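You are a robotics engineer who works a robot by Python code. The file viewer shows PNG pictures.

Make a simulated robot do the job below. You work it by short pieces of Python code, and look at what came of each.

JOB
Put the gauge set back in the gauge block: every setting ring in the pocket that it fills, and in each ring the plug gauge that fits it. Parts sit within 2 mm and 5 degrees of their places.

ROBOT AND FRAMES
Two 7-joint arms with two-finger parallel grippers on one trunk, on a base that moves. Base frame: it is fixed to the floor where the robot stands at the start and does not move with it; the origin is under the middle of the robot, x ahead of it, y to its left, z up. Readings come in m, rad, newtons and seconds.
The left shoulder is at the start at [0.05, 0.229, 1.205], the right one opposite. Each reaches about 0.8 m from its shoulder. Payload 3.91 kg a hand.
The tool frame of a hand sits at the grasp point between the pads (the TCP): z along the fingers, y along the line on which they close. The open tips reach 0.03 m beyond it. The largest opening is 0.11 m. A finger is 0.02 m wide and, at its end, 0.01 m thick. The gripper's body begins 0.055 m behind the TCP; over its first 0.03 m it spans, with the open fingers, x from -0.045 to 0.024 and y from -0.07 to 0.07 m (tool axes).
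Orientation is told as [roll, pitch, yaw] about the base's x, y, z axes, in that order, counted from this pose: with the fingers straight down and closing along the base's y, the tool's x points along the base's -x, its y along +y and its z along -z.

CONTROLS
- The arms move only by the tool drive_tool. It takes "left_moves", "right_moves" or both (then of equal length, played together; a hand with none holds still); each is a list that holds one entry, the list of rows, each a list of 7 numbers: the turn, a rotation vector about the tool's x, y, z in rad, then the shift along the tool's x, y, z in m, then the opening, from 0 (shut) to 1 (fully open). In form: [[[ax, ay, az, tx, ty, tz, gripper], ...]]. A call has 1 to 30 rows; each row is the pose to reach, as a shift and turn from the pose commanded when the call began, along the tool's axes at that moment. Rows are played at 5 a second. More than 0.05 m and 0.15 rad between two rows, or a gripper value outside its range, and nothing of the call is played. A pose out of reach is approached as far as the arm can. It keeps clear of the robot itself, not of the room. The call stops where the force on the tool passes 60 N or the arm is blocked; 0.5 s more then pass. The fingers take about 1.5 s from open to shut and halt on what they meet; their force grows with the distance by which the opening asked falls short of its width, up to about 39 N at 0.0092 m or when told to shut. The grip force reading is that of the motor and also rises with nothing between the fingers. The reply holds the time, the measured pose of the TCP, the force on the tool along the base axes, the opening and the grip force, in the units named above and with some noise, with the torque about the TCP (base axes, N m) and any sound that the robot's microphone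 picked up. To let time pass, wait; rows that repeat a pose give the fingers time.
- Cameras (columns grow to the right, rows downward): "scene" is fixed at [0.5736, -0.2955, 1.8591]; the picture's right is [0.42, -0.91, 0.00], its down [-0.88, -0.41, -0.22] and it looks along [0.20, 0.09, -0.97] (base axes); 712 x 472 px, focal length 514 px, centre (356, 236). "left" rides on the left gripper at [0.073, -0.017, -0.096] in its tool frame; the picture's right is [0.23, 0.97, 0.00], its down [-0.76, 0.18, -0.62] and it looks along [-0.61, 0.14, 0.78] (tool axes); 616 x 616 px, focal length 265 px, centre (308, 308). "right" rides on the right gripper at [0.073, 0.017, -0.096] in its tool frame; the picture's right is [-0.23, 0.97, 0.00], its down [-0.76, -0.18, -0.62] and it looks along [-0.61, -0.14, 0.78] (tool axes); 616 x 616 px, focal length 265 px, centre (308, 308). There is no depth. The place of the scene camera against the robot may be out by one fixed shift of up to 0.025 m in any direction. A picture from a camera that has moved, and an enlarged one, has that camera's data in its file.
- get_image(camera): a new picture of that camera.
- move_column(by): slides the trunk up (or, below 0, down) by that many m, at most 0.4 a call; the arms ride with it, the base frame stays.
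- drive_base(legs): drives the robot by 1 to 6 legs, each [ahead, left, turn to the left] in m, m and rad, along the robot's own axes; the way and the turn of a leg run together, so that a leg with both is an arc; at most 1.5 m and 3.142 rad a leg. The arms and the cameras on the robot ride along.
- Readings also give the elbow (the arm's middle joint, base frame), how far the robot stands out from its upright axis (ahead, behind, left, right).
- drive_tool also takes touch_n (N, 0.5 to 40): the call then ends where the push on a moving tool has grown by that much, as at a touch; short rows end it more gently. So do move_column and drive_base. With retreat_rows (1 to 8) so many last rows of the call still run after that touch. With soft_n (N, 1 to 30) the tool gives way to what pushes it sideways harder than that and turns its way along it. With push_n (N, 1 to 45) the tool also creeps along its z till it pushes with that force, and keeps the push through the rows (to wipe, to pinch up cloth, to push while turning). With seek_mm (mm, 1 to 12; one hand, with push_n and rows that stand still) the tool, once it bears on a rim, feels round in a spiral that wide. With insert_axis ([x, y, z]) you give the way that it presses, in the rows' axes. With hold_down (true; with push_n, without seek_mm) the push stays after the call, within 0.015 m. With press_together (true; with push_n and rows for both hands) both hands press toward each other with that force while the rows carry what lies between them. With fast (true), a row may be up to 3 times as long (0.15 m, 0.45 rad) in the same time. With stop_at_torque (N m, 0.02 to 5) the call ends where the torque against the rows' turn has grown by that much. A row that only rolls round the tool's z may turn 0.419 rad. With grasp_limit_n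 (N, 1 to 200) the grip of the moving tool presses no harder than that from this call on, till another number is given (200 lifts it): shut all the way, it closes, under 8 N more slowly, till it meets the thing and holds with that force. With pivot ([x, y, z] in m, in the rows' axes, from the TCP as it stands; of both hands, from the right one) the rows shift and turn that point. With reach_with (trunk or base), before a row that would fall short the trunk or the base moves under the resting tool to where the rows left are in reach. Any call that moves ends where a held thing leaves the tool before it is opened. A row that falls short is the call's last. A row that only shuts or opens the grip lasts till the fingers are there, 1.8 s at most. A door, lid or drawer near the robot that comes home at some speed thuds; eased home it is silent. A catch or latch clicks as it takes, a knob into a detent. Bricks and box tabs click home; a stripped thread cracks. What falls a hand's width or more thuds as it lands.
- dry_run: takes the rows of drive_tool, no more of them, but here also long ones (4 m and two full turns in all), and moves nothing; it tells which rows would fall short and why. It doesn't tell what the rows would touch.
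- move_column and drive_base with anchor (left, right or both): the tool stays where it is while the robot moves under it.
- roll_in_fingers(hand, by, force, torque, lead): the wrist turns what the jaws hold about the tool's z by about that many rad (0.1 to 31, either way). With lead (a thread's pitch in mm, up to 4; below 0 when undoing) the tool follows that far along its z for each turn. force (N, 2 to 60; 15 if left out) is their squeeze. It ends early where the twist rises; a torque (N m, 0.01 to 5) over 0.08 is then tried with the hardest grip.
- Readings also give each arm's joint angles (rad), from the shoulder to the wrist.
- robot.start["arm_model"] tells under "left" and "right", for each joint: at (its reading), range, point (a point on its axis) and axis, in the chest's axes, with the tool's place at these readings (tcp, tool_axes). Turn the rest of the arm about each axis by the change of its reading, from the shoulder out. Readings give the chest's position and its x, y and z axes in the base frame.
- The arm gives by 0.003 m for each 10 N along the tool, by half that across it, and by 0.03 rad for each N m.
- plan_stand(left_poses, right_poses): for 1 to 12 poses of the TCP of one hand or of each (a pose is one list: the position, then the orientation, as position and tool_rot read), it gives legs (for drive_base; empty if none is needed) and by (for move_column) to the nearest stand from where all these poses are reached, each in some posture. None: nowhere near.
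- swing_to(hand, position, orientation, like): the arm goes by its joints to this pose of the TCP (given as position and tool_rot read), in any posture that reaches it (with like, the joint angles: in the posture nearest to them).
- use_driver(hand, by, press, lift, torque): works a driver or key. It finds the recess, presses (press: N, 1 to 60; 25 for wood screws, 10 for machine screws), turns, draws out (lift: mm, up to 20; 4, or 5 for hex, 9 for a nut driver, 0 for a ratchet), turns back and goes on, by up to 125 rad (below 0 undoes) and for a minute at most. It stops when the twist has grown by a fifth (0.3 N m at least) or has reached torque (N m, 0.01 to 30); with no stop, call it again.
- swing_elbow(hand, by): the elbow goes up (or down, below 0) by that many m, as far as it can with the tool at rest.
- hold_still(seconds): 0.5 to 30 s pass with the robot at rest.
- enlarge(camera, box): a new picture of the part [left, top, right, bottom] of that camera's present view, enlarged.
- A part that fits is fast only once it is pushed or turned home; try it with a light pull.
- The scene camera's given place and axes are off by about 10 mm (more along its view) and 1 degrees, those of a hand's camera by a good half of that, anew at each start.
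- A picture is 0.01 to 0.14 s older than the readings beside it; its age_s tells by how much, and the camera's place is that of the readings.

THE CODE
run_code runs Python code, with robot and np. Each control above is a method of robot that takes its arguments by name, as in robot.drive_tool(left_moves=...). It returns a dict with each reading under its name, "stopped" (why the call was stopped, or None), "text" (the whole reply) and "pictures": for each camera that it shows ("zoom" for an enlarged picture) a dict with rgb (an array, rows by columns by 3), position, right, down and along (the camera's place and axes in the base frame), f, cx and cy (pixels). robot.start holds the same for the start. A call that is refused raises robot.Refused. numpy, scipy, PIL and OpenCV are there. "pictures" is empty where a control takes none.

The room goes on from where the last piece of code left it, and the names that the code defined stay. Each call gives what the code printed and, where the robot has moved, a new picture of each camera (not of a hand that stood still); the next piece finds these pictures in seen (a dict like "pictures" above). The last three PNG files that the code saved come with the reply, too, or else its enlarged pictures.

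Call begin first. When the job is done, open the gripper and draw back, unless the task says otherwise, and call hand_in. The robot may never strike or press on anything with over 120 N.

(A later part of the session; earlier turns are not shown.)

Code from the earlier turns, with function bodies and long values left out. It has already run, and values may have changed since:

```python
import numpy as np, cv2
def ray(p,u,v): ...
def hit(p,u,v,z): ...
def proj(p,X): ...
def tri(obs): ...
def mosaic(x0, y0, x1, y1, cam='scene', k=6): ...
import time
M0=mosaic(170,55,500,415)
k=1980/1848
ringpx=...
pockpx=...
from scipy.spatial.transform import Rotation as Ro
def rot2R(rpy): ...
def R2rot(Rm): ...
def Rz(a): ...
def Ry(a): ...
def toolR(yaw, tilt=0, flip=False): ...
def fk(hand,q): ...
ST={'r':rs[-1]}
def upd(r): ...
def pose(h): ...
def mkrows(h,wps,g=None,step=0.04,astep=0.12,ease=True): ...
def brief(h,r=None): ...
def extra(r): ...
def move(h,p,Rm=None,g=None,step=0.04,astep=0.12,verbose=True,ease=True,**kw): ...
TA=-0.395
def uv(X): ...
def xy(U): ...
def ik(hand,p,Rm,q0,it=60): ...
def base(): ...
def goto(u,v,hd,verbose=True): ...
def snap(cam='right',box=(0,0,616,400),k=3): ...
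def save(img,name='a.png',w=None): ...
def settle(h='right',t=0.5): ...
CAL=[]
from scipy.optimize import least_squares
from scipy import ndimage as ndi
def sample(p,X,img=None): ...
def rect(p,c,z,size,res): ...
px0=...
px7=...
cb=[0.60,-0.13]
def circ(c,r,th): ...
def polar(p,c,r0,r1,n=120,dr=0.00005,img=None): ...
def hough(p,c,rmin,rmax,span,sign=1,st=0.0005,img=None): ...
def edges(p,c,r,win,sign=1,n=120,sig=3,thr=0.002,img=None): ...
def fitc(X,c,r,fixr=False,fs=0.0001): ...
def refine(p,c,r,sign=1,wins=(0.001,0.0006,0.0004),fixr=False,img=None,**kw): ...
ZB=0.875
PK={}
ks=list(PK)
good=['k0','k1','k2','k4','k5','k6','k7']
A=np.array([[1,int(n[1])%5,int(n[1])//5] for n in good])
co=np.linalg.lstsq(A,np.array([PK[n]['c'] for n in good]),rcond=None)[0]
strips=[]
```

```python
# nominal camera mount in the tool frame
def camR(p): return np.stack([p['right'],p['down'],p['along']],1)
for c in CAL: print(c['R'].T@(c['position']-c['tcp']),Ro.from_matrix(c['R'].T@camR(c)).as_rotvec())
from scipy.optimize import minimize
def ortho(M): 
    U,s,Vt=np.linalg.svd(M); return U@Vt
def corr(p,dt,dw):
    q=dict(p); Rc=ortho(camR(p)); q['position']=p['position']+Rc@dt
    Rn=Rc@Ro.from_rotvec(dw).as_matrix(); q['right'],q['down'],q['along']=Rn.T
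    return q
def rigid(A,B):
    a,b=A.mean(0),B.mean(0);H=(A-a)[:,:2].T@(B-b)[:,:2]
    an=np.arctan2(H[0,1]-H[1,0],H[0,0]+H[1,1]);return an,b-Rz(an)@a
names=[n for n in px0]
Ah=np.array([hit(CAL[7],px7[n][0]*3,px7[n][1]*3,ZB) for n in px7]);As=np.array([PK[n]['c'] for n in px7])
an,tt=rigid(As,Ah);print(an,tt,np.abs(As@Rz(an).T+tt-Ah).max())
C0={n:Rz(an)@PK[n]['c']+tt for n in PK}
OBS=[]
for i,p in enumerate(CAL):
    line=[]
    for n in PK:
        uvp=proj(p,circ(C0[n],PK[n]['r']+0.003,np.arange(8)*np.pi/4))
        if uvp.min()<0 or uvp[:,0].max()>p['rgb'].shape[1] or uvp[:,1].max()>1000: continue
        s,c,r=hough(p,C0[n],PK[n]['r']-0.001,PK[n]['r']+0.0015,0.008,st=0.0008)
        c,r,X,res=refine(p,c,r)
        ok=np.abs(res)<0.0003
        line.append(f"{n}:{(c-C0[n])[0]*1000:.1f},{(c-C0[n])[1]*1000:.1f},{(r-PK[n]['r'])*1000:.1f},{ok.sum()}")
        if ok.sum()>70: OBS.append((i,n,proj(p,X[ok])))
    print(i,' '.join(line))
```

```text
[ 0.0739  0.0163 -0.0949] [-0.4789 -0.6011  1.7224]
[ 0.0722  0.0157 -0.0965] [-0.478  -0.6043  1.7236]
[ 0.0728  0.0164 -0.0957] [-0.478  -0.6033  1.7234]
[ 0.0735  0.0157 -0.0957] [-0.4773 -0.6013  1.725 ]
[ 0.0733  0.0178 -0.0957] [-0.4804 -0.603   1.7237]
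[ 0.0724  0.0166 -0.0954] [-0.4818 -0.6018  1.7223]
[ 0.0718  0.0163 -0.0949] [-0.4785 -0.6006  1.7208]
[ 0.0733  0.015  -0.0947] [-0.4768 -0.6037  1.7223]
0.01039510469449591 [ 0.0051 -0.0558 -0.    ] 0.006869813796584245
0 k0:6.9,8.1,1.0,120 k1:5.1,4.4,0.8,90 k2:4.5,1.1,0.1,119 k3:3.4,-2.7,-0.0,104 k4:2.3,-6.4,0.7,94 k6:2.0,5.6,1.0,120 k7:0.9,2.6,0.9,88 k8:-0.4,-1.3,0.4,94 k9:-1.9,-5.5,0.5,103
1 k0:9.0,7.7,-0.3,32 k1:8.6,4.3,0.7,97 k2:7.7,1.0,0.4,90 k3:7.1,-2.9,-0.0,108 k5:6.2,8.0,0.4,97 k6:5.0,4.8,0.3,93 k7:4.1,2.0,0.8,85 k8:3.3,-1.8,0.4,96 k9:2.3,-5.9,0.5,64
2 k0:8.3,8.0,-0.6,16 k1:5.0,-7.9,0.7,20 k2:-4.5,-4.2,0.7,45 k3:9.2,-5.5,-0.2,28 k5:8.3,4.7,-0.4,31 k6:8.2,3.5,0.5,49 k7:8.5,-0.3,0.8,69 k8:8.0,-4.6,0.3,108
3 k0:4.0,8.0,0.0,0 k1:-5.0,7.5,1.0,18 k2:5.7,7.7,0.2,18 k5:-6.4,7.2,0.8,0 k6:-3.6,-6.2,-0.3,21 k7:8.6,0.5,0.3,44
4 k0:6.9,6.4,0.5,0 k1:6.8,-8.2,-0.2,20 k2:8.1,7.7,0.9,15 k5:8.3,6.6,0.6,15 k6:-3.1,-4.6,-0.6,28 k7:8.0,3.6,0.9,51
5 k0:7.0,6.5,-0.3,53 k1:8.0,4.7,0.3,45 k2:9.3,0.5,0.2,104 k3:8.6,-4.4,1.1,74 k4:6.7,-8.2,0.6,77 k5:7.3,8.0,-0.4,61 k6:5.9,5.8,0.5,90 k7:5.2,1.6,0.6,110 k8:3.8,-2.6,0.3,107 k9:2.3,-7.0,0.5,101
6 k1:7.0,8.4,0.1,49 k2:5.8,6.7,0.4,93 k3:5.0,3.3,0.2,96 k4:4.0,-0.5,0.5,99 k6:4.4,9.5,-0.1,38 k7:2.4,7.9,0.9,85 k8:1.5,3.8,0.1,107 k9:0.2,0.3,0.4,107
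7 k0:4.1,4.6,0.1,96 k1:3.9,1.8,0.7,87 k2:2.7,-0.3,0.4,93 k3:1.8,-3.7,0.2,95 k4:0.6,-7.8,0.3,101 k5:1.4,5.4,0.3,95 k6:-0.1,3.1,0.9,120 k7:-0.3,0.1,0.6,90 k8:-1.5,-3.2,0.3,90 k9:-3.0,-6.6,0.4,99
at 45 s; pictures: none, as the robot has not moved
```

```python
KS=list(PK)
def hits(p,uvp,z):
    d=p['along']+np.outer((uvp[:,0]-p['cx'])/p['f'],p['right'])+np.outer((uvp[:,1]-p['cy'])/p['f'],p['down'])
    return p['position']+d*((z-p['position'][2])/d[:,2])[:,None]
SOBS=[(n,proj(M0,PK[n]['X'])) for n in KS]
def grid(a): # x,y,angle,pitch
    return {n:np.array([a[0],a[1],0])+Rz(a[2])@np.array([-(int(n[1])//5)*a[3],-(int(n[1])%5)*a[3],0]) for n in KS}
def unpack(x,nv):
    return dict(g=x[0:4],z=x[4],r=x[5:15],he=x[15:21],sc=x[21:27],dr=x[27],pv=x[28:].reshape(nv,6))
def camview(p,P,i): 
    return corr(corr(p,P['pv'][i,:3],P['pv'][i,3:]),P['he'][:3],P['he'][3:])
def solveBA(OBS,x0,sp=0.0007,sr=0.0015):
    nv=len(CAL)
    def f(x):
        P=unpack(x,nv);G=grid(P['g']);out=[]
        cams=[camview(CAL[i],P,i) for i in range(nv)]
        for i,n,uvp in OBS:
            X=hits(cams[i],uvp[::3],P['z']);e=(np.hypot(*(X-G[n])[:,:2].T)-P['r'][KS.index(n)])/0.0002
            out.append(e/np.sqrt(np.sqrt(1+e*e)))
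        sc=corr(M0,P['sc'][:3],P['sc'][3:])
        for n,uvp in SOBS:
            X=hits(sc,uvp[::3],P['z']);out.append((np.hypot(*(X-G[n])[:,:2].T)-P['r'][KS.index(n)]-P['dr'])/0.0002)
        out+= [P['he'][:3]/0.005,P['he'][3:]/0.01,P['sc'][:3]/0.025,P['sc'][3:]/0.02,(P['pv'][:,:3]/sp).ravel(),(P['pv'][:,3:]/sr).ravel(),[P['dr']/0.0001]]
        return np.concatenate(out)
    s=least_squares(f,x0,x_scale=0.001)
    return s.x,s
x0=np.r_[C0['k0'][:2],-0.277,0.0755,0.88,[PK[n]['r'] for n in KS],np.zeros(13),np.zeros(6*len(CAL))]
x,s=solveBA(OBS,x0)
for it in range(2):
    P=unpack(x,len(CAL));G=grid(P['g']);print(s.cost,P['g'],P['z'],P['he'],P['sc'])
    OBS=[]
    for i,p in enumerate(CAL):
        pc=camview(p,P,i);line=[]
        for j,n in enumerate(KS):
            c=G[n]+[0,0,P['z']];r=P['r'][j]
            uvp=proj(pc,circ(c,r+0.001,np.arange(8)*np.pi/4))
            if uvp.min()<0 or uvp[:,0].max()>p['rgb'].shape[1] or uvp[:,1].max()>1000: continue
            if it==0: _,c2,r2=hough(pc,c,r-0.0002,r+0.0008,0.003,st=0.0004)
            else: c2=c
            c2,r2,X,res=refine(pc,c2,r,wins=(0.0005,0.0003,0.0003),fixr=True)
            ok=np.abs(res)<0.00025
            line.append(f"{n}:{(c2-c)[0]*1000:.1f},{(c2-c)[1]*1000:.1f},{ok.sum()}")
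            if ok.sum()>65: OBS.append((i,n,proj(pc,X[ok])))
        if it==1: print(i,' '.join(line))
    x,s=solveBA(OBS,x)
P=unpack(x,len(CAL));print(s.cost,P)
```

```text
664.9162020002308 [ 0.6923 -0.03   -0.2601  0.074 ] 0.8887237285438464 [ 0.0058 -0.0001  0.0062 -0.0012  0.0058 -0.0023] [ 0.0291  0.0031  0.0069  0.0032  0.0087 -0.0169]
464.2693206475479 [ 0.6918 -0.0301 -0.2649  0.0743] 0.8863856055002255 [ 0.0046 -0.0015  0.0064 -0.0012  0.0051  0.0019] [ 0.0279  0.0047  0.0041  0.0027  0.0108 -0.0124]
0 k0:0.1,0.0,88 k1:0.1,-0.1,75 k2:0.1,0.0,57 k3:-0.0,-0.0,93 k4:0.1,0.0,99 k6:0.0,-0.2,59 k7:0.0,0.2,63 k8:0.1,0.0,88 k9:-0.1,-0.1,102
1 k0:0.2,-0.2,31 k1:0.0,0.1,84 k2:-0.1,0.1,77 k3:-0.0,-0.0,87 k5:0.2,0.0,89 k6:-0.1,-0.2,81 k7:0.1,0.2,54 k8:0.0,0.1,91 k9:0.1,-0.1,64
2 k0:-0.0,0.1,78 k1:-0.1,0.0,76 k2:-0.0,0.0,71 k3:-0.1,-0.1,97 k5:0.2,-0.1,65 k6:-0.0,-0.2,59 k7:-0.1,0.2,63 k8:-0.1,-0.0,85
3 k0:0.0,-0.1,77 k1:-0.0,-0.1,87 k2:0.0,-0.0,80 k3:0.1,0.1,93 k5:0.2,-0.1,83 k6:-0.2,0.2,63 k7:-0.0,-0.0,60
4 k0:0.1,-0.1,78 k1:-0.0,-0.1,86 k2:0.0,-0.1,82 k3:0.1,0.0,95 k5:0.1,-0.0,87 k6:-0.0,0.2,58 k7:0.0,-0.1,62
5 k0:0.4,-0.3,75 k1:0.0,-0.0,92 k2:0.0,0.0,70 k3:-0.1,-0.3,61 k4:0.2,0.1,60 k5:0.1,-0.1,92 k6:-0.2,-0.0,76 k7:0.1,0.1,68 k8:0.1,-0.0,85 k9:0.0,0.1,82
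6 k1:0.2,0.0,72 k2:0.1,-0.1,73 k3:0.1,0.1,85 k4:0.1,0.0,93 k6:-0.1,-0.0,58 k7:-0.1,0.1,62 k8:-0.1,-0.1,82 k9:-0.1,-0.0,97
7 k0:-0.0,-0.1,86 k1:0.1,-0.1,100 k2:0.0,0.0,69 k3:0.0,0.1,97 k4:0.0,-0.0,82 k5:-0.1,0.1,81 k6:0.1,0.0,86 k7:0.0,0.1,88 k8:-0.0,-0.0,97 k9:-0.1,0.0,103
282.4615396549415 {'g': array([ 0.6928, -0.0298, -0.2652,  0.0749]), 'z': np.float64(0.8864971560944614), 'r': array([0.0193, 0.0291, 0.0217, 0.0173, 0.0251, 0.0233, 0.0183, 0.0272, 0.0202, 0.0241]), 'he': array([ 0.0045, -0.0001,  0.0048, -0.0005,  0.0048,  0.002 ]), 'sc': array([ 0.0291,  0.0033, -0.0037,  0.0023,  0.0115, -0.0123]), 'dr': np.float64(0.0007011129507973249), 'pv': array([[ 0.0004, -0.    ,  0.0007, -0.0002, -0.0002,  0.0005],
       [ 0.0009, -0.0001,  0.0015,  0.0006, -0.0018,  0.0002],
       [ 0.0002, -0.0004, -0.0004,  0.0014, -0.0001,  0.0004],
       [ 0.0005,  0.0004, -0.0001, -0.001 ,  0.0023, -0.0009],
       [-0.001 ,  0.    , -0.0003,  0.    ,  0.0003,  0.0001],
       [-0.0007,  0.0008, -0.0004,  0.0008, -0.0019, -0.0013],
       [-0.0004,  0.0002, -0.0006, -0.0002, -0.0009,  0.0001],
       [ 0.0002, -0.0009, -0.0004, -0.0014,  0.0024,  0.001 ]])}
at 45 s; pictures: none, as the robot has not moved
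```

```python
G=grid(P['g']);rows=[]
for i in (0,5):
    pc=camview(CAL[i],P,i);strips=[]
    for j,n in enumerate(KS):
        c=G[n]+[0,0,P['z']];r=P['r'][j]
        th,rr,v=polar(pc,c,r-0.003,r+0.003,n=180)
        v=np.nan_to_num(v-np.nanmean(v[:,-15:],1)[:,None])
        s=np.clip(180+v*200,0,255).astype(np.uint8)[:,:120]; s[::6,60]=255
        strips.append(s)
    rows.append(np.hstack(strips))
save(np.vstack(rows))
```

```text
code21:8: RuntimeWarning: Mean of empty slice
  v=np.nan_to_num(v-np.nanmean(v[:,-15:],1)[:,None])
at 45 s; pictures: a.png
```

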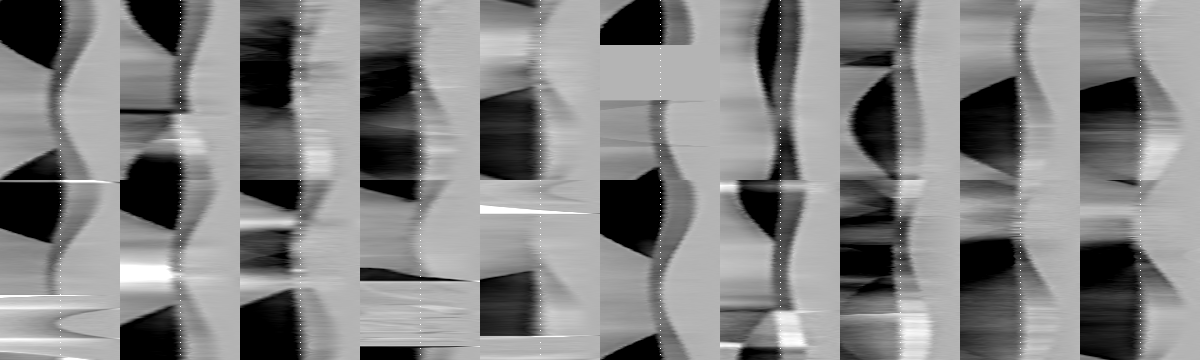

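```python
def gradmap(p,c,z,half,res=0.0001,sig=1.3):
    a=np.arange(-half,half+1e-9,res);A,B=np.meshgrid(a,a,indexing='ij')
    v=sample(p,np.stack([c[0]+A,c[1]+B,0*A+z],-1));bad=np.isnan(v);v=np.where(bad,np.nanmean(v),v)
    gx=ndi.gaussian_filter(v,sig,order=(1,0));gy=ndi.gaussian_filter(v,sig,order=(0,1))
    bad=ndi.binary_dilation(bad,iterations=4);gx[bad]=0;gy[bad]=0
    return gx,gy,half,res
def multi(p,c,circles,span,st=0.0001,n=90,cap=0.02):
    # circles: list of (r,z,sign); returns best xy
    th=np.arange(n)*2*np.pi/n;d=np.arange(-span,span+1e-9,st);DX,DY=np.meshgrid(d,d,indexing='ij');sc=0
    for r,z,sg in circles:
        gx,gy,half,res=gradmap(p,c,z,r+span+0.001)
        ix=(DX[...,None]+r*np.cos(th)+half)/res;iy=(DY[...,None]+r*np.sin(th)+half)/res
        g=ndi.map_coordinates(gx,[ix,iy],order=1)*np.cos(th)+ndi.map_coordinates(gy,[ix,iy],order=1)*np.sin(th)
        g=np.abs(g) if sg==0 else g*sg
        sc=sc+(np.sign(g)*np.sqrt(np.minimum(np.abs(g),cap*4)/cap)).mean(-1)
    i,j=np.unravel_index(sc.argmax(),sc.shape)
    return np.array([c[0]+d[i],c[1]+d[j],c[2]]),sc.max()
CH=0.001
def pocket_obs(pc,c,r,span=0.0015,ch=None):
    ch=ch or CH
    c2,s=multi(pc,c,[(r,c[2],0),(r-ch,c[2]-ch,0)],span)
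    Xo,oo=edges(pc,c2,r,0.0003,0,thr=0.0015,sig=2)
    Xi,oi=edges(pc,c2-[0,0,ch],r-ch,0.0003,1,thr=0.004,sig=2)
    v=c2-pc['position'];sl=v[:2]/-v[2]
    far=(np.cos(oi[:,0])*sl[0]+np.sin(oi[:,0])*sl[1])>0.1
    near=(np.cos(oo[:,0])*sl[0]+np.sin(oo[:,0])*sl[1])>-0.6
    return c2,Xo[near|(oo[:,2]>0.004)],Xi[far]
def solveBA2(OBS,x0,sp=0.0007,sr=0.0015):
    nv=len(CAL)
    def f(x):
        P=unpack(x,nv);G=grid(P['g']);out=[];ch=P['dr']
        cams=[camview(CAL[i],P,i) for i in range(nv)]
        for i,n,inner,uvp in OBS:
            X=hits(cams[i],uvp[::2],P['z']-ch*inner);e=(np.hypot(*(X-G[n])[:,:2].T)-P['r'][KS.index(n)]+ch*inner)/0.00015
            out.append(e/np.sqrt(np.sqrt(1+e*e)))
        sc=corr(M0,P['sc'][:3],P['sc'][3:])
        for n,uvp in SOBS:
            X=hits(sc,uvp[::3],P['z']);out.append((np.hypot(*(X-G[n])[:,:2].T)-P['r'][KS.index(n)])/0.0002)
        out+= [P['he'][:3]/0.005,P['he'][3:]/0.01,P['sc'][:3]/0.025,P['sc'][3:]/0.02,(P['pv'][:,:3]/sp).ravel(),(P['pv'][:,3:]/sr).ravel()]
        return np.concatenate(out)
    s=least_squares(f,x0,x_scale=0.001)
    return s.x,s
x[5:15]+=0.00075;x[27]=0.001
for it in range(3):
    P=unpack(x,len(CAL));G=grid(P['g']);OBS=[]
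    for i,p in enumerate(CAL):
        pc=camview(p,P,i);line=[]
        for j,n in enumerate(KS):
            c=G[n]+[0,0,P['z']];r=P['r'][j]
            uvp=proj(pc,circ(c,r+0.001,np.arange(8)*np.pi/4))
            if uvp.min()<0 or uvp[:,0].max()>p['rgb'].shape[1] or uvp[:,1].max()>1000: continue
            c2,Xo,Xi=pocket_obs(pc,c,r,0.0015 if it==0 else 0.0004,ch=P['dr'])
            line.append(f"{n}:{(c2-c)[0]*1000:.1f},{(c2-c)[1]*1000:.1f},{len(Xo)},{len(Xi)}")
            if len(Xo)+len(Xi)>60:
                if len(Xo): OBS.append((i,n,0,proj(pc,Xo)))
                if len(Xi): OBS.append((i,n,1,proj(pc,Xi)))
        if it==2: print(i,' '.join(line))
    x,s=solveBA2(OBS,x)
    P=unpack(x,len(CAL));print(s.cost,len(s.fun),P['g'],P['z'],P['he'],P['sc'],P['dr'])
print(P['r']*2000);print(P['pv']*1000)
for c in CAL:
    Rc=ortho(camR(c));print((Rc.T@(c['tcp']-c['position']))*1000)
```

```text
424.3873331041665 5033 [ 0.6926 -0.0311 -0.2674  0.0742] 0.8904780168727653 [ 0.0046 -0.      0.0049 -0.0022  0.0026  0.003 ] [ 0.0265  0.0025  0.0007  0.0013  0.0133 -0.0105] 0.0010038943942594762
432.82208292235924 5759 [ 0.6925 -0.0313 -0.2684  0.0741] 0.8905109349602882 [ 0.0047 -0.0002  0.0052 -0.0021  0.0019  0.0038] [ 0.0256  0.0023  0.0017  0.0008  0.014  -0.0097] 0.001012155270705524
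0 k0:0.0,-0.1,120,52 k1:-0.1,0.0,111,45 k2:0.0,0.0,102,49 k3:0.0,0.0,97,53 k4:0.0,-0.1,96,54 k6:0.1,0.0,120,0 k7:0.0,0.0,118,41 k8:0.0,0.0,113,52 k9:0.0,0.0,108,55
1 k0:0.0,0.1,65,14 k1:0.0,0.0,120,50 k2:0.0,0.0,111,50 k3:0.0,0.0,73,53 k5:0.0,-0.1,119,50 k6:-0.1,0.0,118,32 k7:0.0,0.1,111,39 k8:0.0,0.1,111,51 k9:-0.1,0.1,79,32
2 k0:0.1,0.0,118,53 k1:0.0,0.0,114,53 k2:0.0,0.0,115,52 k3:0.0,0.0,120,54 k5:0.0,0.0,109,30 k6:0.0,0.0,110,42 k7:0.0,0.0,118,40 k8:0.0,0.0,114,52
3 k0:0.0,0.1,119,50 k1:-0.1,0.0,114,52 k2:0.0,0.0,118,51 k3:0.0,0.0,120,53 k5:0.0,0.0,120,53 k6:0.0,0.0,116,46 k7:0.0,0.0,113,20
4 k0:0.0,0.1,120,54 k1:0.0,0.0,113,52 k2:0.0,0.0,118,51 k3:0.0,0.0,120,53 k5:0.0,0.0,120,53 k6:0.0,0.0,118,45 k7:0.0,0.0,115,22
5 k0:0.0,0.0,97,38 k1:0.0,0.0,112,53 k2:0.0,0.0,95,53 k3:-0.1,0.1,93,16 k4:0.0,0.1,78,39 k5:-0.1,0.0,120,52 k6:0.0,0.0,120,42 k7:0.0,0.0,119,48 k8:0.0,0.0,103,54 k9:0.0,0.1,108,55
6 k1:-0.1,0.0,120,49 k2:0.0,0.0,118,50 k3:0.0,0.0,102,53 k4:0.0,-0.1,94,55 k6:0.0,0.0,120,31 k7:0.0,0.0,120,36 k8:0.0,0.0,116,52 k9:0.0,0.1,96,54
7 k0:0.0,-0.1,120,45 k1:-0.1,0.0,120,0 k2:0.0,0.1,118,41 k3:0.0,0.0,120,51 k4:0.0,0.0,102,54 k5:0.0,0.0,120,50 k6:0.1,0.0,120,47 k7:0.0,0.0,120,49 k8:0.0,0.0,120,53 k9:0.0,0.0,113,55
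442.54167987058395 5805 [ 0.6925 -0.0314 -0.2683  0.0741] 0.8904229940901465 [ 0.0047 -0.0003  0.0054 -0.0021  0.0019  0.0037] [ 0.0255  0.0024  0.0021  0.0007  0.014  -0.0098] 0.0010148248092060168
[39.5982 59.0717 44.4991 35.7407 51.2951 47.3762 37.6688 55.1873 41.5804 49.3575]
[[ 0.119   0.009   0.6706  0.2599  0.6068  0.5794]
 [ 0.5824 -0.5432  1.8513 -0.8069  0.3926  1.1278]
 [-0.3427 -0.171  -0.808   0.7138  1.1418  0.1476]
 [ 0.5458  0.5858 -0.0769 -0.3511  0.6516 -1.2781]
 [-0.8794  0.1735 -0.4447  0.4982 -1.1521 -0.8824]
 [-0.8095  1.1598 -0.7621 -0.9504 -1.1443 -1.0503]
 [ 0.2178  0.1588 -0.9085 -0.5124 -0.9373  0.3824]
 [ 0.6299 -1.3046  0.5664  1.1221  0.4707  1.0542]]
[  0.7672   0.1667 121.3764]
[  1.2502  -2.438  121.5371]
[  0.6599  -1.2692 121.3592]
[  1.4821  -0.6803 121.7275]
[ -0.818   -0.8098 121.833 ]
[ -0.0482  -1.5097 120.9245]
[  0.1675  -1.4195 120.1136]
[  2.2081  -0.5659 120.6629]
at 45 s; pictures: none, as the robot has not moved
```

```python
views=[([0.68,0.27,1.03],TA+0.1,0),([0.66,-0.08,1.03],TA+0.1,0),([0.66,0.10,1.17],TA+0.1,-0.1),([0.64,0.20,0.97],TA+0.1,0),([0.64,0.0,0.97],TA+0.1,0)]
for U,yaw,tilt in views:
    tg=xy(U)
    r=move('right',tg,toolR(yaw,tilt),verbose=False); settle()
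    print('err',pose('right')[0]-tg,r['right_joint angles'],r['chest position'])
    CAL.append(snap(box=(0,0,603,400)))
G=grid(P['g'])
tp=(G['k2']+G['k3']+G['k7']+G['k8'])/4
YB=P['g'][2]
r=move('right',tp+[0,0,0.95],toolR(YB),g=0.0);settle(t=1.0)
r=move('right',tp+[0,0,0.935],toolR(YB));settle()
CAL.append(snap(box=(0,0,603,400)))
save(CAL[-1]['rgb'],w=900)
```

```text
t=46.7 p=[0.7317, -0.0112, 1.0315] rot=[0.003, -0.003, -0.295] F=[-0.1, -0.3, -0.4] w=0.1101 gf=0.2 stop=None ["right joints allow a turn about the tool's z of: [4.887, -1.047]"]
err [0.0002 0.0014 0.0019] [0.962, 1.616, -0.922, 1.438, -1.553, 1.611, -1.888] [0.0293, -0.0665, 1.1991]
t=50.2 p=[0.5884, -0.3124, 1.0301] rot=[-0.002, -0.004, -0.296] F=[-0.5, -0.4, -0.1] w=0.1101 gf=0.1 stop=None ['right hand out of reach, approached as far as the arm can: row 10 (row 10: joint 2, 6 at its end (1 is at the shoulder); short by 0.008 m and 0.0 rad)', "right joints allow a turn about the tool's z of: [5.411, -0.524]"]
err [ 0.0098  0.0152 -0.0001] [2.012, 2.562, -1.475, 1.923, -1.827, 2.007, -2.436] [0.0295, -0.0668, 1.2025]
t=52.9 p=[0.6477, -0.1619, 1.1692] rot=[0.003, 0.105, -0.295] F=[-0.2, 0.8, 0.4] w=0.1101 gf=0.0 stop=None ["right joints allow a turn about the tool's z of: [5.411, -0.873]"]
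err [-0.0001 -0.0003 -0.001 ] [1.164, 2.119, -0.915, 1.667, -1.23, 1.892, -2.04] [0.0289, -0.0657, 1.2041]
t=55.5 p=[0.6664, -0.0604, 0.9703] rot=[-0.001, 0.002, -0.294] F=[-0.1, 0.0, -0.1] w=0.1101 gf=0.0 stop=None ["right joints allow a turn about the tool's z of: [4.712, -1.222]"]
err [-0.0013  0.0014  0.0006] [0.958, 1.866, -1.251, 1.778, -1.456, 1.272, -1.796] [0.0289, -0.0667, 1.2003]
t=57.9 p=[0.5902, -0.248, 0.9708] rot=[0.003, 0.002, -0.293] F=[0.7, 0.0, 0.4] w=0.1101 gf=0.1 stop=None ["right joints allow a turn about the tool's z of: [6.283, -0.698]"]
err [-0.0004 -0.0016  0.0009] [1.051, 2.431, -1.644, 2.012, -1.365, 1.033, -2.211] [0.0274, -0.0668, 1.2026]
t=59.8 p=[0.6079, -0.1994, 0.9518] rot=[-0.002, -0.001, -0.269] F=[-0.3, 0.1, 0.6] w=0.0114 gf=0.0 stop=None ["right joints allow a turn about the tool's z of: [6.283, -0.873]"]
t=61.4 p=[0.6084, -0.1999, 0.9345] rot=[-0.002, -0.001, -0.269] F=[-0.6, -0.3, -0.3] w=0.0004 gf=29.6 stop=None ["right joints allow a turn about the tool's z of: [6.283, -0.873]"]
at 62 s; pictures: scene, right, a.png
```

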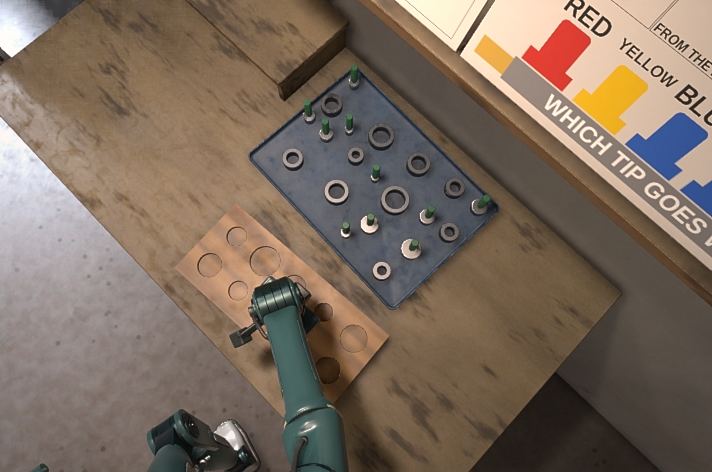

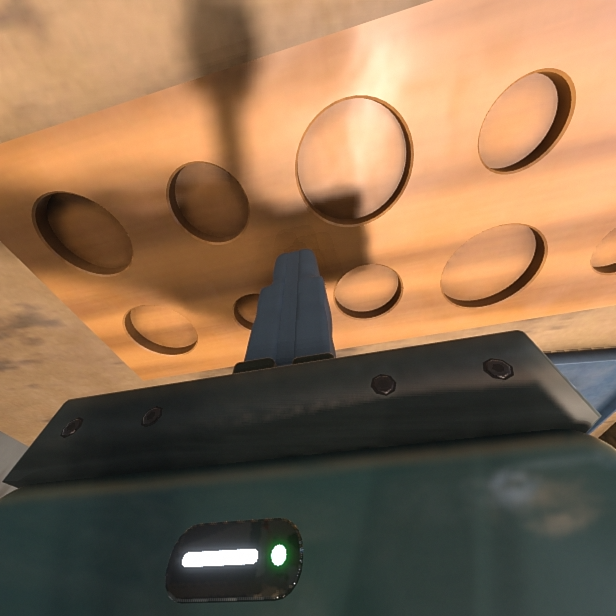

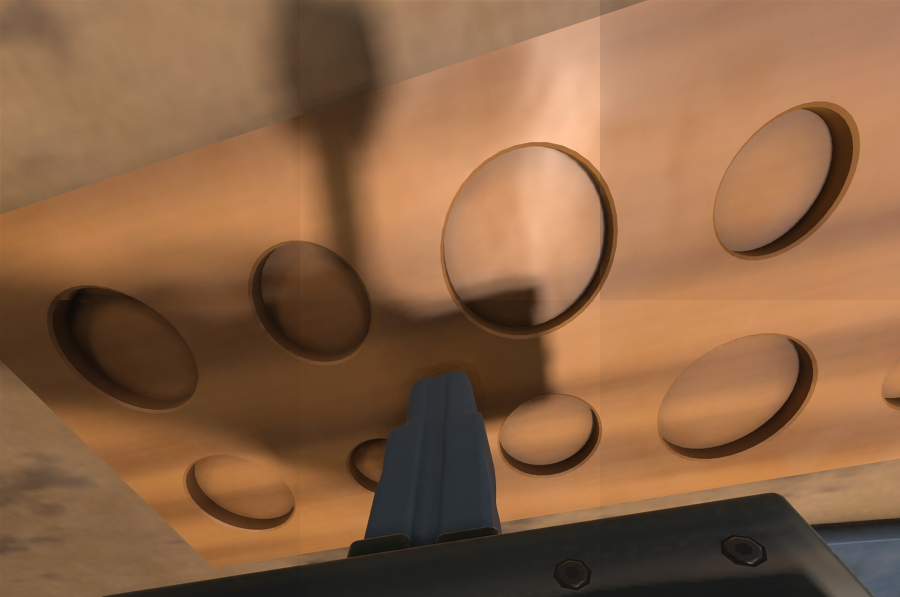

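```python
def fkw(h='right',r=None):
    r=r or ST['r'];t,Rt,_,_=fk(h,r[h+'_joint angles']);C=np.array(r['chest axes']).T
    return np.array(r['chest position'])+C@t,C@Rt
p0=pose('right')[0]
r=move('right',p0-[0,0,0.035],step=0.002,ease=False,touch_n=3)
print(extra(r));r=settle(t=0.6);print(brief('right'),r['right_mean force'],fkw()[0])
CAL.append(snap(box=(0,0,603,400)));TOUCH=len(CAL)-1
save(CAL[-1]['rgb'],w=700)
r=move('right',pose('right')[0]+[0,0,0.03])
```

```text
t=64.6 p=[0.609, -0.2, 0.9185] rot=[-0.002, -0.001, -0.269] F=[0.4, -0.2, -0.2] w=0.0004 gf=30.1 stop=stopped in row 11 (right hand): the force on the tool changed by as much as was asked; the commanded pose now lies on the row's line, as far along as the tool got ["right joints allow a turn about the tool's z of: [6.283, -0.873]", "stopped in row 11 (right hand): the force on the tool changed by as much as was asked; the commanded pose now lies on the row's line, as far along as the tool got"]
["right joints allow a turn about the tool's z of: [6.283, -0.873]", "stopped in row 11 (right hand): the force on the tool changed by as much as was asked; the commanded pose now lies on the row's line, as far along as the tool got"]
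t=65.2 p=[0.6091, -0.2, 0.9184] rot=[-0.002, -0.001, -0.269] F=[-0.3, -0.4, 0.2] w=0.0004 gf=30.5 stop=None [-0.05, -0.2, 0.28] [ 0.6076 -0.2004  0.9173]
t=65.9 p=[0.6064, -0.1998, 0.9472] rot=[-0.002, -0.001, -0.269] F=[0.0, 0.0, -0.8] w=0.0004 gf=30.5 stop=None ["right joints allow a turn about the tool's z of: [6.283, -0.873]"]
at 66 s; pictures: scene, right, a.png
```

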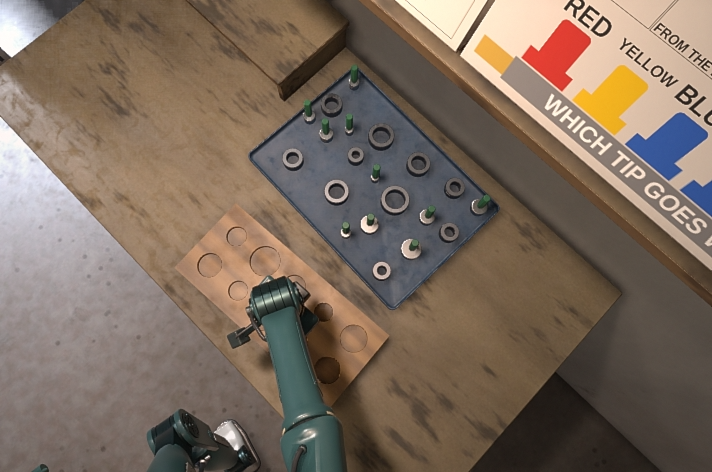

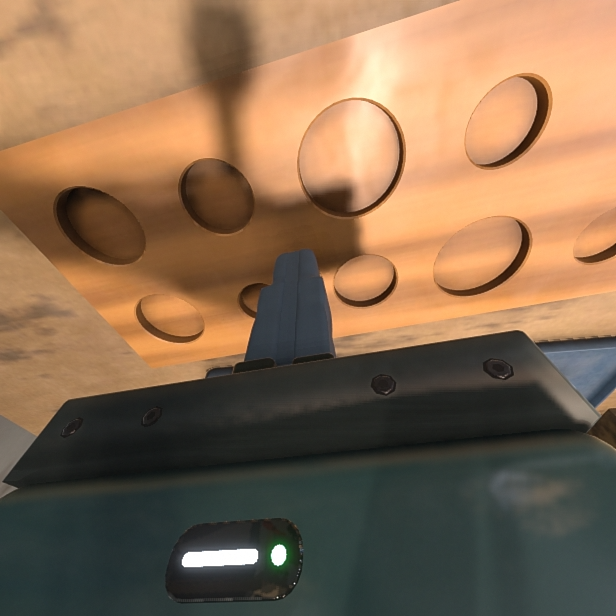

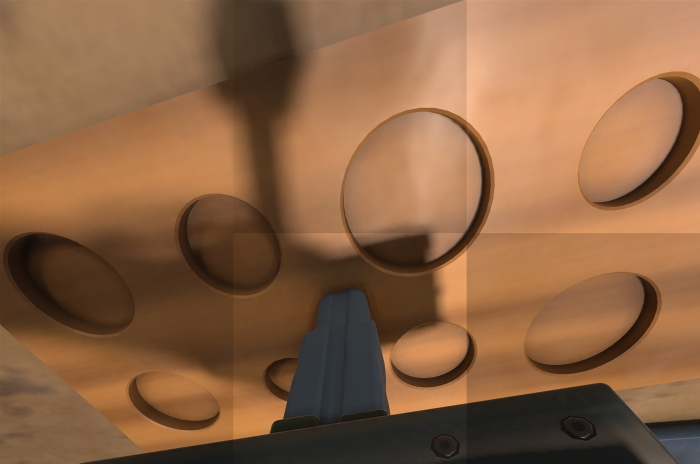

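```python
_extra=extra
def extra(r): return [l for l in _extra(r) if 'joints allow' not in l and l!=r['stopped']]
nv=len(CAL);x=np.r_[x,np.zeros(28+6*nv-len(x))]
def collect(P,spanf):
    G=grid(P['g']);OBS=[]
    for i,p in enumerate(CAL):
        pc=camview(p,P,i);line=[]
        for j,n in enumerate(KS):
            c=G[n]+[0,0,P['z']];r=P['r'][j]
            uvp=proj(pc,circ(c,r+0.001,np.arange(8)*np.pi/4))
            if uvp.min()<0 or uvp[:,0].max()>p['rgb'].shape[1] or uvp[:,1].max()>1050: continue
            if i>=13 and n=='k3': continue
            c2,Xo,Xi=pocket_obs(pc,c,r,spanf(i),ch=0.001)
            line.append(f"{n}:{(c2-c)[0]*1000:.1f},{(c2-c)[1]*1000:.1f}")
            if len(Xo)+len(Xi)>60:
                if len(Xo): OBS.append((i,n,0,proj(pc,Xo)))
                if len(Xi): OBS.append((i,n,1,proj(pc,Xi)))
        if i>=8: print(i,' '.join(line))
    return OBS
t=time.time()
for it in range(2):
    P=unpack(x,nv)
    OBS=collect(P,lambda i:0.004 if (i>=8 and it==0) else 0.0004)
    x,s=solveBA2(OBS,x,sp=0.001)
    P=unpack(x,nv);print(s.cost,len(s.fun),P['g'],P['z'],P['he'],P['sc'],P['dr'],time.time()-t)
print(P['r']*2000);print(P['pv']*1000)
```

```text
8 k0:2.2,3.0 k1:2.3,3.3 k2:2.3,3.6 k3:2.4,3.9 k6:2.5,3.2
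9 k2:-1.1,-4.0 k3:-1.1,-4.0 k4:-0.6,-4.0 k7:-1.5,-4.0 k8:-1.4,-4.0 k9:-0.5,-3.8
10 k0:0.8,0.4 k1:0.7,0.1 k2:0.5,-0.4 k3:0.4,-0.9 k4:0.1,-1.3 k5:0.4,0.6 k6:0.2,0.2 k7:0.0,-0.3 k8:-0.1,-0.6 k9:-0.3,-1.0
11 k0:-0.3,1.9 k1:0.3,3.2 k2:0.5,3.8 k3:0.5,4.0 k5:0.3,1.3 k6:1.0,2.6 k7:0.9,3.8
12 k2:-0.9,-3.7 k3:-1.0,-3.0 k4:-0.9,-2.3 k7:-0.4,-3.8 k8:-0.3,-3.1 k9:-0.2,-2.4
13 k1:-3.9,-2.8 k2:-3.6,-0.8 k6:-2.0,-2.9 k7:-1.5,-1.5 k8:-1.8,0.9 k9:-1.3,2.2
14 k1:-4.0,-2.5 k2:-4.0,0.1 k7:-2.1,-0.5 k8:-0.8,2.6
1312.062141424661 8304 [ 0.6937 -0.0304 -0.2682  0.0749] 0.8902708156981387 [ 0.0048  0.0013  0.0029 -0.0017  0.0022  0.0034] [ 0.0275  0.0008 -0.008   0.0006  0.0141 -0.0099] 0.001025010880938688 38.11762309074402
8 k0:0.0,0.0 k1:0.0,0.0 k2:0.0,0.0 k3:0.0,0.0 k6:0.0,0.0
9 k2:0.0,-0.4 k3:-0.2,-0.4 k4:0.2,-0.2 k7:-0.3,-0.4 k8:-0.4,-0.1 k9:0.3,0.3
10 k0:0.0,0.0 k1:0.0,0.0 k2:0.0,0.0 k3:0.1,0.0 k4:0.0,0.0 k5:0.0,0.0 k6:0.0,0.0 k7:0.0,0.0 k8:0.0,0.0 k9:0.0,0.0
11 k0:0.0,0.0 k1:0.0,0.0 k2:-0.1,0.1 k3:-0.1,0.1 k5:0.1,0.0 k6:0.0,0.1 k7:0.0,0.1
12 k1:0.0,0.0 k2:0.0,0.0 k3:-0.1,0.0 k4:0.0,0.1 k7:0.0,0.0 k8:0.0,0.0 k9:0.0,0.0
13 k1:-0.1,0.1 k2:-0.1,0.2 k6:-0.1,-0.1 k7:0.1,0.0 k8:0.3,0.2 k9:0.4,0.4
14 k1:-0.3,-0.4 k2:-0.4,0.4 k7:0.3,-0.3 k8:-0.4,0.4 k9:0.0,0.4
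924.300807085343 9015 [ 0.694  -0.0302 -0.2683  0.0751] 0.8899136834738435 [ 0.0048  0.0015  0.0026 -0.0019  0.0019  0.0036] [ 0.0279  0.0006 -0.0104  0.0006  0.0141 -0.0097] 0.0010270285372008703 64.16612243652344
[40.1427 59.8869 45.1114 36.2247 51.9913 48.0202 38.1811 55.9419 42.1489 50.0584]
[[ 0.3605  0.1415  1.0446  0.0641  0.5166  0.7496]
 [ 0.3389 -1.4256  1.2722 -1.4819  0.2717  1.3647]
 [-0.3924 -0.7437 -0.2557  0.5144  1.1179  0.3115]
 [ 0.4775  0.2225  0.2432 -0.5606  0.5807 -1.1479]
 [-0.9547 -0.1878 -0.1304  0.3344 -1.1488 -0.7035]
 [-0.7346  0.4578 -0.1572 -1.0461 -1.173  -0.879 ]
 [ 0.1946  0.0532 -0.3822 -0.5414 -1.1049  0.4314]
 [ 0.753  -0.5471  0.2702  0.8946  0.3818  1.2008]
 [-1.1685 -0.222  -0.1585 -0.2345 -0.6903 -0.9893]
 [ 1.9498  0.4839 -0.0988  4.4104 -2.3056  2.5358]
 [-0.361  -0.8203  0.8043 -0.7727  0.7928 -0.2782]
 [-0.8099  0.6713 -0.5014  0.3505 -0.165   0.1922]
 [ 1.4769 -1.1801 -1.05   -1.5611  0.2461 -0.9952]
 [ 0.0438  1.3663 -0.6325  0.1135  0.2092  1.0526]
 [-1.139   1.6186 -0.205  -0.4978  2.4916 -2.7783]]
at 66 s; pictures: none, as the robot has not moved
```

```python
def setcam(p,pos,Rc):
    q=dict(p);q['position']=np.array(pos);q['right'],q['down'],q['along']=Rc.T;return q
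def fitcam(pc,obs,sp=0.003,sr=0.005):
    # obs: list of (centre xyz, r, uv points)
    def f(a):
        q=corr(pc,a[:3],a[3:]);out=[a[:3]/sp,a[3:]/sr]
        for c,r,uvp in obs:
            X=hits(q,uvp,c[2]);e=(np.hypot(*(X-c)[:,:2].T)-r)/0.00015
            out.append(e/np.sqrt(np.sqrt(1+e*e)))
        return np.concatenate(out)
    s=least_squares(f,np.zeros(6),x_scale=0.001)
    return corr(pc,s.x[:3],s.x[3:]),s
def pnp(pc,G,RR,skip=(),spans=((0.006,0.0003),(0.0012,0.0001),(0.0004,0.0001)),verbose=False):
    if 'g' not in pc: sample(pc,np.zeros((1,3)))
    p0=pc
    for span,st in spans:
        obs=[];line=[]
        for n in KS:
            if n in skip: continue
            c=G[n];r=RR[n]
            uvp=proj(pc,circ(c,r,np.arange(8)*np.pi/4))/(pc['f']/265.1)
            if uvp.min()<-15 or uvp[:,0].max()>615 or uvp[:,1].max()>365: continue
            if span>0.002:
                c2,s=multi(pc,c,[(r,c[2],0),(r-CH,c[2]-CH,0)],span,st=st)
                obs.append((c,r,proj(pc,circ(c2,r,np.arange(12)*np.pi/6))))
            else:
                c2,Xo,Xi=pocket_obs(pc,c,r,span)
                if len(Xo): obs.append((c,r,proj(pc,Xo)))
                if len(Xi): obs.append((c-[0,0,CH],r-CH,proj(pc,Xi)))
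            line.append(f"{n}:{(c2-c)[0]*1000:.1f},{(c2-c)[1]*1000:.1f}")
        pc,s=fitcam(pc,obs)
    if verbose: print(' '.join(line),round(s.cost/len(s.fun),3))
    return pc
sc=0.076/P['g'][3]
gp=P['g'].copy();gp[3]=0.076;ZT=0.888
G={n:v+[0,0,ZT] for n,v in grid(gp).items()};RR={n:P['r'][j]*sc for j,n in enumerate(KS)}
print({n:round(RR[n]*2000,2) for n in KS})
PN=[]
for i,p in enumerate(CAL):
    pc=camview(p,P,i);pc['position']=G['k0']+(pc['position']-(grid(P['g'])['k0']+[0,0,P['z']]))*sc
    PN.append(pnp(pc,G,RR,skip=('k3',) if i>=13 else (),verbose=(i in(9,13,14)),spans=((0.004,0.0003),(0.0012,0.0001),(0.0006,0.0001),(0.0004,0.0001)) if i in(9,13,14) else ((0.0004,0.0001),)))
def fkv(c,ch):
    t,Rt,_,_=fk('right',c['q']);return t,Rt
def he_solve(src,fixs=None):
    def f(a,raw=False):
        out=[]
        for c,pc in zip(CAL,PN):
            s=fixs or (1+a[0])
            pos=G['k0']+a[1:4]+Rz(a[4])@(pc['position']-G['k0'])*s;Rc=Rz(a[4])@camR(pc)
            tp_,Rt=src(c)
            out.append(np.r_[(tp_+Rt@a[5:8]-pos)/0.001,Ro.from_matrix(Rc.T@Rt@Ro.from_rotvec(a[8:11]).as_matrix()).as_rotvec()/0.002])
        return np.array(out) if raw else np.concatenate(out)
    s=least_squares(f,np.r_[0,0,0,0,0,0.073,0.017,-0.096,-0.479,-0.602,1.723],x_scale=0.001)
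    cov=np.linalg.pinv(s.jac.T@s.jac)
    return s.x,f(s.x,True),np.sqrt(np.diag(cov))
MN_t=np.mean([c['R'].T@(c['position']-c['tcp']) for c in CAL],0);MN_R=Ro.from_matrix([c['R'].T@ortho(camR(c)) for c in CAL]).mean().as_matrix()
srcT=lambda c:(c['tcp'],c['R'])
def srcC(c):
    Rt=ortho(camR(c))@MN_R.T;return c['position']-Rt@MN_t,Rt
def srcM(c):
    a,Ra=srcT(c);b,Rb=srcC(c);return (a+b)/2,Ro.from_matrix([Ra,Rb]).mean().as_matrix()
print(MN_t)
for nm,src in (('tcp',srcT),('cam',srcC),('mean',srcM)):
    a,res,sd=he_solve(src);print(nm,a,'\n  rms',np.sqrt((res**2).mean(0))*[1,1,1,2,2,2],'sd',sd[:8])
print(res)
```

```text
{'k0': np.float64(40.63), 'k1': np.float64(60.62), 'k2': np.float64(45.66), 'k3': np.float64(36.67), 'k4': np.float64(52.63), 'k5': np.float64(48.61), 'k6': np.float64(38.65), 'k7': np.float64(56.63), 'k8': np.float64(42.66), 'k9': np.float64(50.67)}
k2:0.0,0.0 k3:0.0,0.0 k4:0.0,0.0 k7:0.0,0.0 k8:0.0,0.0 k9:0.0,0.0 0.055
k1:0.0,0.0 k2:0.0,0.0 k4:0.0,0.1 k6:0.0,0.0 k7:0.0,0.0 k8:0.0,0.0 k9:0.0,0.0 0.051
k1:-0.1,0.0 k2:0.0,0.0 k6:0.0,0.0 k7:0.0,0.0 k8:0.0,0.0 k9:0.0,0.0 0.047
[ 0.073   0.0162 -0.0955]
tcp [-0.0006  0.0015  0.0018  0.0004  0.0003  0.0694  0.021  -0.0957 -0.483  -0.6023  1.7253] 
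  rms [0.4123 0.3042 0.561  1.1488 1.2097 0.8701] sd [0.0025 0.0007 0.0007 0.0028 0.0028 0.0005 0.0005 0.0028]
cam [-0.0018  0.0009  0.0011 -0.0003  0.0011  0.0696  0.0203 -0.0947 -0.4832 -0.6021  1.7245] 
  rms [0.5765 0.6626 0.5797 0.9099 0.8753 0.8371] sd [0.0025 0.0007 0.0007 0.0028 0.0028 0.0005 0.0005 0.0028]
mean [-0.0012  0.0012  0.0015  0.      0.0007  0.0695  0.0207 -0.0952 -0.4831 -0.6022  1.7249] 
  rms [0.3325 0.3764 0.4322 0.8508 0.8415 0.6434] sd [0.0025 0.0007 0.0007 0.0028 0.0028 0.0005 0.0005 0.0028]
[[-0.667  -0.1181  0.7085 -0.3648 -0.5834 -0.2275]
 [ 0.6053 -0.3686  0.785   1.0192  0.2519 -0.687 ]
 [ 0.4479  0.3127  0.2868 -0.4649 -0.3171 -0.1316]
 [-0.237  -0.4205 -0.171  -0.211  -0.0003  0.3239]
 [-0.0539  0.2812 -0.1907 -0.0436  0.4852  0.1355]
 [-0.0472  0.4739 -0.1238  0.6616 -0.0395  0.3829]
 [-0.1314  0.2286 -0.1088 -0.0735  0.0635  0.2524]
 [-0.6175 -0.2593 -0.0386 -0.511   0.2397 -0.1879]
 [ 0.1336 -0.1775  0.196  -0.0351  0.7466  0.2632]
 [ 0.2169 -0.678   0.4738 -0.3083 -0.8175  0.2962]
 [ 0.309   0.2172 -0.8605  0.0438 -0.5232  0.4973]
 [-0.0382 -0.0438 -0.4344  0.0122  0.2381 -0.2844]
 [ 0.1071 -0.4657 -0.023   0.6158  0.4866 -0.0881]
 [-0.0955  0.4749  0.0583 -0.3126  0.014  -0.2965]
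 [ 0.068   0.543  -0.5577 -0.0279 -0.2445 -0.2484]]
at 66 s; pictures: none, as the robot has not moved
```

```python
a,res,sd=he_solve(srcM,fixs=1.0);print(a)
HE_t=a[5:8];HE_R=Ro.from_rotvec(a[8:11]).as_matrix()
k0=G['k0'].copy()
G={n:k0+np.r_[a[1:3],0]+Rz(a[4])@(G[n]-k0) for n in KS};YB=gp[2]+a[4]
BORE=dict(k3=16,k6=18,k0=20,k8=22,k2=25,k5=28,k9=30,k4=32,k7=36,k1=40)
RR={n:(BORE[n]+20.64)/2000 for n in KS}
def hcam(p):
    t,Rt=srcM(p);q=setcam(p,t+Rt@HE_t,Rt@HE_R);q['T']=t;q['RT']=Rt;return q
def tool_from_cam(pc):
    Rt=camR(pc)@HE_R.T;return pc['position']-Rt@HE_t,Rt
SC=corr(M0,P['sc'][:3],P['sc'][3:])
SC,s=fitcam(SC,[(G[n],RR[n],uvp) for n,uvp in SOBS],sp=0.03,sr=0.02)
print('scene',SC['position'],SC['along'],s.cost/len(s.fun))
def scam(p): return setcam(p,SC['position'],camR(SC))
# table / tray heights from hand view 7 and scene
h7=hcam(CAL[7])
print('ring top',tri([(h7,328*3,345*3),(SC,932*k,762*k)]),tri([(h7,412*3,340*3),(SC,687*k,576*k)]))
print('plug top',tri([(h7,251*3,361*3),(SC,985*k,952*k)]))
print('shelf',[uv(hit(SC,640*k,260*k,z)) for z in (0.868,)],[uv(hit(SC,612*k,165*k,z)) for z in (0.95,0.97,1.0)])
print('edge',uv(hit(SC,0,1362*k,0.868)),uv(hit(SC,615*k,2016*k,0.868)),'back',uv(hit(SC,1030*k,5*k,0.868)),uv(hit(SC,1848*k,725*k,0.868)))
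ZR=0.891
RG={}
for n,(u,v) in ringpx.items():
    c=hit(SC,u*k,v*k,ZR)
    s,c,r=hough(SC,c,0.007,0.023,0.0015,sign=1)
    c,r,X,res=refine(SC,c,r,wins=(0.0004,0.0003,0.0003))
    s,c2,r2=hough(SC,c,r+0.005,r+0.0095,0.0,sign=-1,st=0.0003)
    c2,r2,X2,res2=refine(SC,c2,r2,sign=-1,wins=(0.0004,0.0003,0.0003))
    RG[n]=dict(c=c,ri=r,ro=r2)
    print(n,c,uv(c)[:2],round(r*2000,2),round(r2*2000,2),(c2-c)[:2]*1000,len(X),len(X2))
save(rect(SC,[0.92,-0.21],ZR,(0.36,0.46),0.0004))
```

```text
[ 0.      0.0013  0.0016 -0.0001  0.0007  0.0695  0.0207 -0.0954 -0.4831 -0.6022  1.7249]
scene [ 0.5828 -0.3244  1.8791] [ 0.2103  0.082  -0.9742] 0.06361286602972235
ring top (array([ 0.8649, -0.1652,  0.8835]), [array([0.8, 0.7]), array([0.3, 1.4])]) (array([ 0.8931, -0.0516,  0.8756]), [array([2.3, 0.3]), array([2.1, 2.1])])
plug top (array([ 0.7891, -0.2228,  1.0026]), [array([-15.3, -17.9]), array([ -0.2, -24.7])])
shelf [array([0.9159, 0.4096, 0.868 ])] [array([0.9118, 0.4049, 0.95  ]), array([0.9064, 0.3946, 0.97  ]), array([0.8984, 0.3791, 1.    ])]
edge [0.4777 0.2379 0.868 ] [ 0.496  -0.0714  0.868 ] back [1.1005 0.3913 0.868 ] [ 1.1274 -0.031   0.868 ]
rA [ 1.0319 -0.0736  0.891 ] [0.9808 0.3291] 28.43 45.08 [-0.0625  0.0751] 92 84
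rB [ 1.0129 -0.1974  0.891 ] [1.0108 0.2076] 37.76 51.66 [-0.0765 -0.0217] 119 118
rC [ 0.9507 -0.168   0.891 ] [0.9422 0.2108] 17.85 31.98 [-0.0765  0.0044] 120 120
rD [ 0.8886 -0.0545  0.891 ] [0.8412 0.2916] 26.77 40.94 [-0.0405 -0.0115] 120 120
rE [ 0.8633 -0.1663  0.891 ] [0.8608 0.1787] 33.67 47.94 [ 0.0055 -0.0015] 120 120
rF [ 0.8988 -0.2801  0.891 ] [0.9373 0.0873] 41.6 55.81 [-0.0414  0.0242] 120 120
rG [ 0.9902 -0.2918  0.891 ] [1.0263 0.1117] 31.83 45.86 [-0.0464  0.0158] 120 117
rH [ 0.9749 -0.3794  0.891 ] [1.0458 0.025 ] 23.88 37.89 [-0.0472  0.0081] 120 119
rI [ 0.8838 -0.4054  0.891 ] [ 0.9718 -0.0341] 21.84 35.98 [-0.0175 -0.0017] 120 120
rJ [ 0.7555 -0.3159  0.891 ] [ 0.8188 -0.0008] 19.63 34.03 [-0.0141  0.0281] 120 120
at 66 s; pictures: a.png
```

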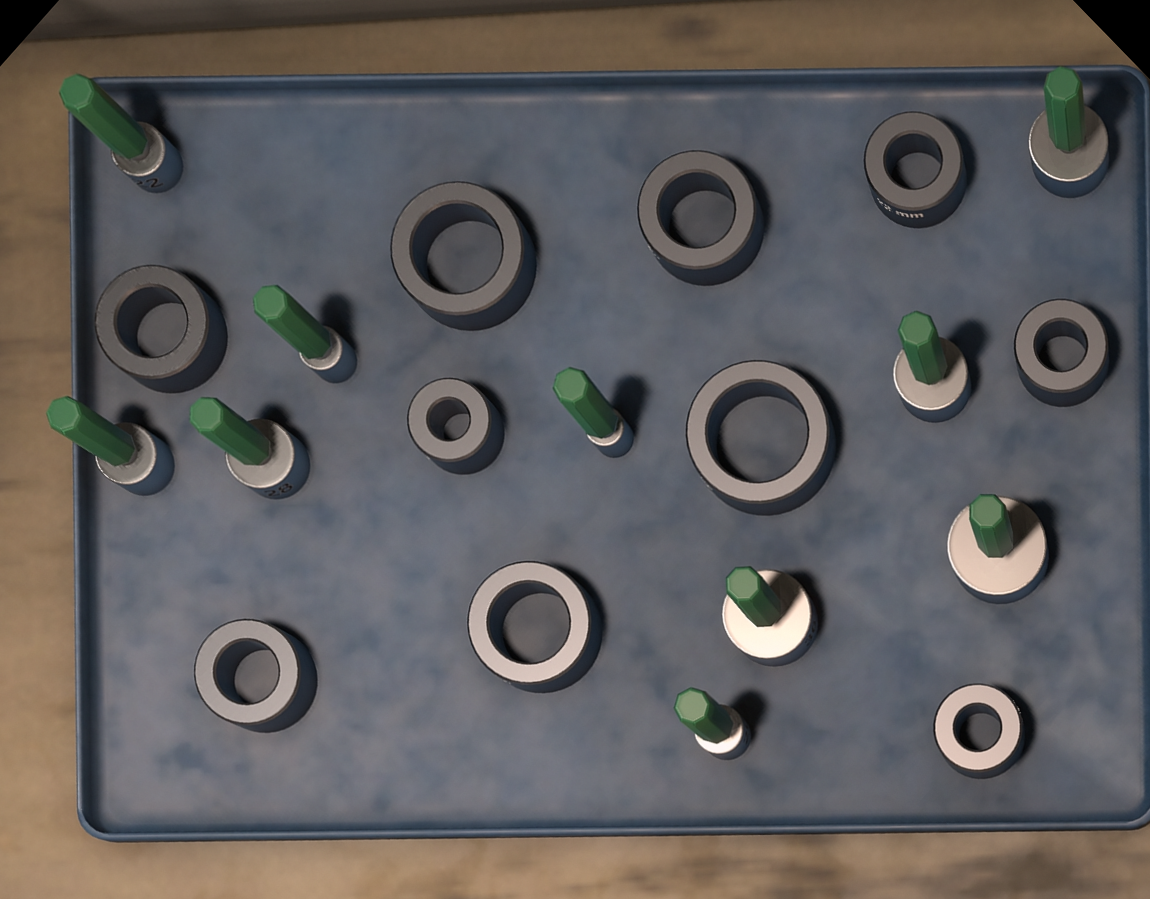

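```python
RB=dict(rC=16,rJ=18,rI=20,rH=22,rD=25,rA=28,rG=30,rE=32,rB=36,rF=40)
TV=[]
for U,yaw,tilt in [([0.80,0.03,1.02],TA,0.0),([0.84,0.14,1.04],TA,0.1),([0.80,0.25,1.02],TA+0.2,0.1)]:
    r=move('right',xy(U),toolR(yaw,tilt),g=1.0); settle()
    TV.append(hcam(snap(box=(0,0,603,400))))
save(np.vstack([cv2.resize(c['rgb'],(904,600),interpolation=cv2.INTER_AREA) for c in TV[:2]]))
```

```text
t=67.6 p=[0.7517, -0.281, 1.0207] rot=[0.001, 0.003, -0.393] F=[0.7, 0.4, 0.0] w=0.1101 gf=0.0 stop=None 
t=69.6 p=[0.8296, -0.1936, 1.0395] rot=[0.0, -0.102, -0.401] F=[-0.9, -0.1, 0.0] w=0.1101 gf=0.1 stop=None 
t=71.5 p=[0.8347, -0.0764, 1.0202] rot=[0.001, -0.098, -0.194] F=[-0.8, -0.3, 0.9] w=0.1101 gf=0.1 stop=None
at 72 s; pictures: scene, right, a.png
```

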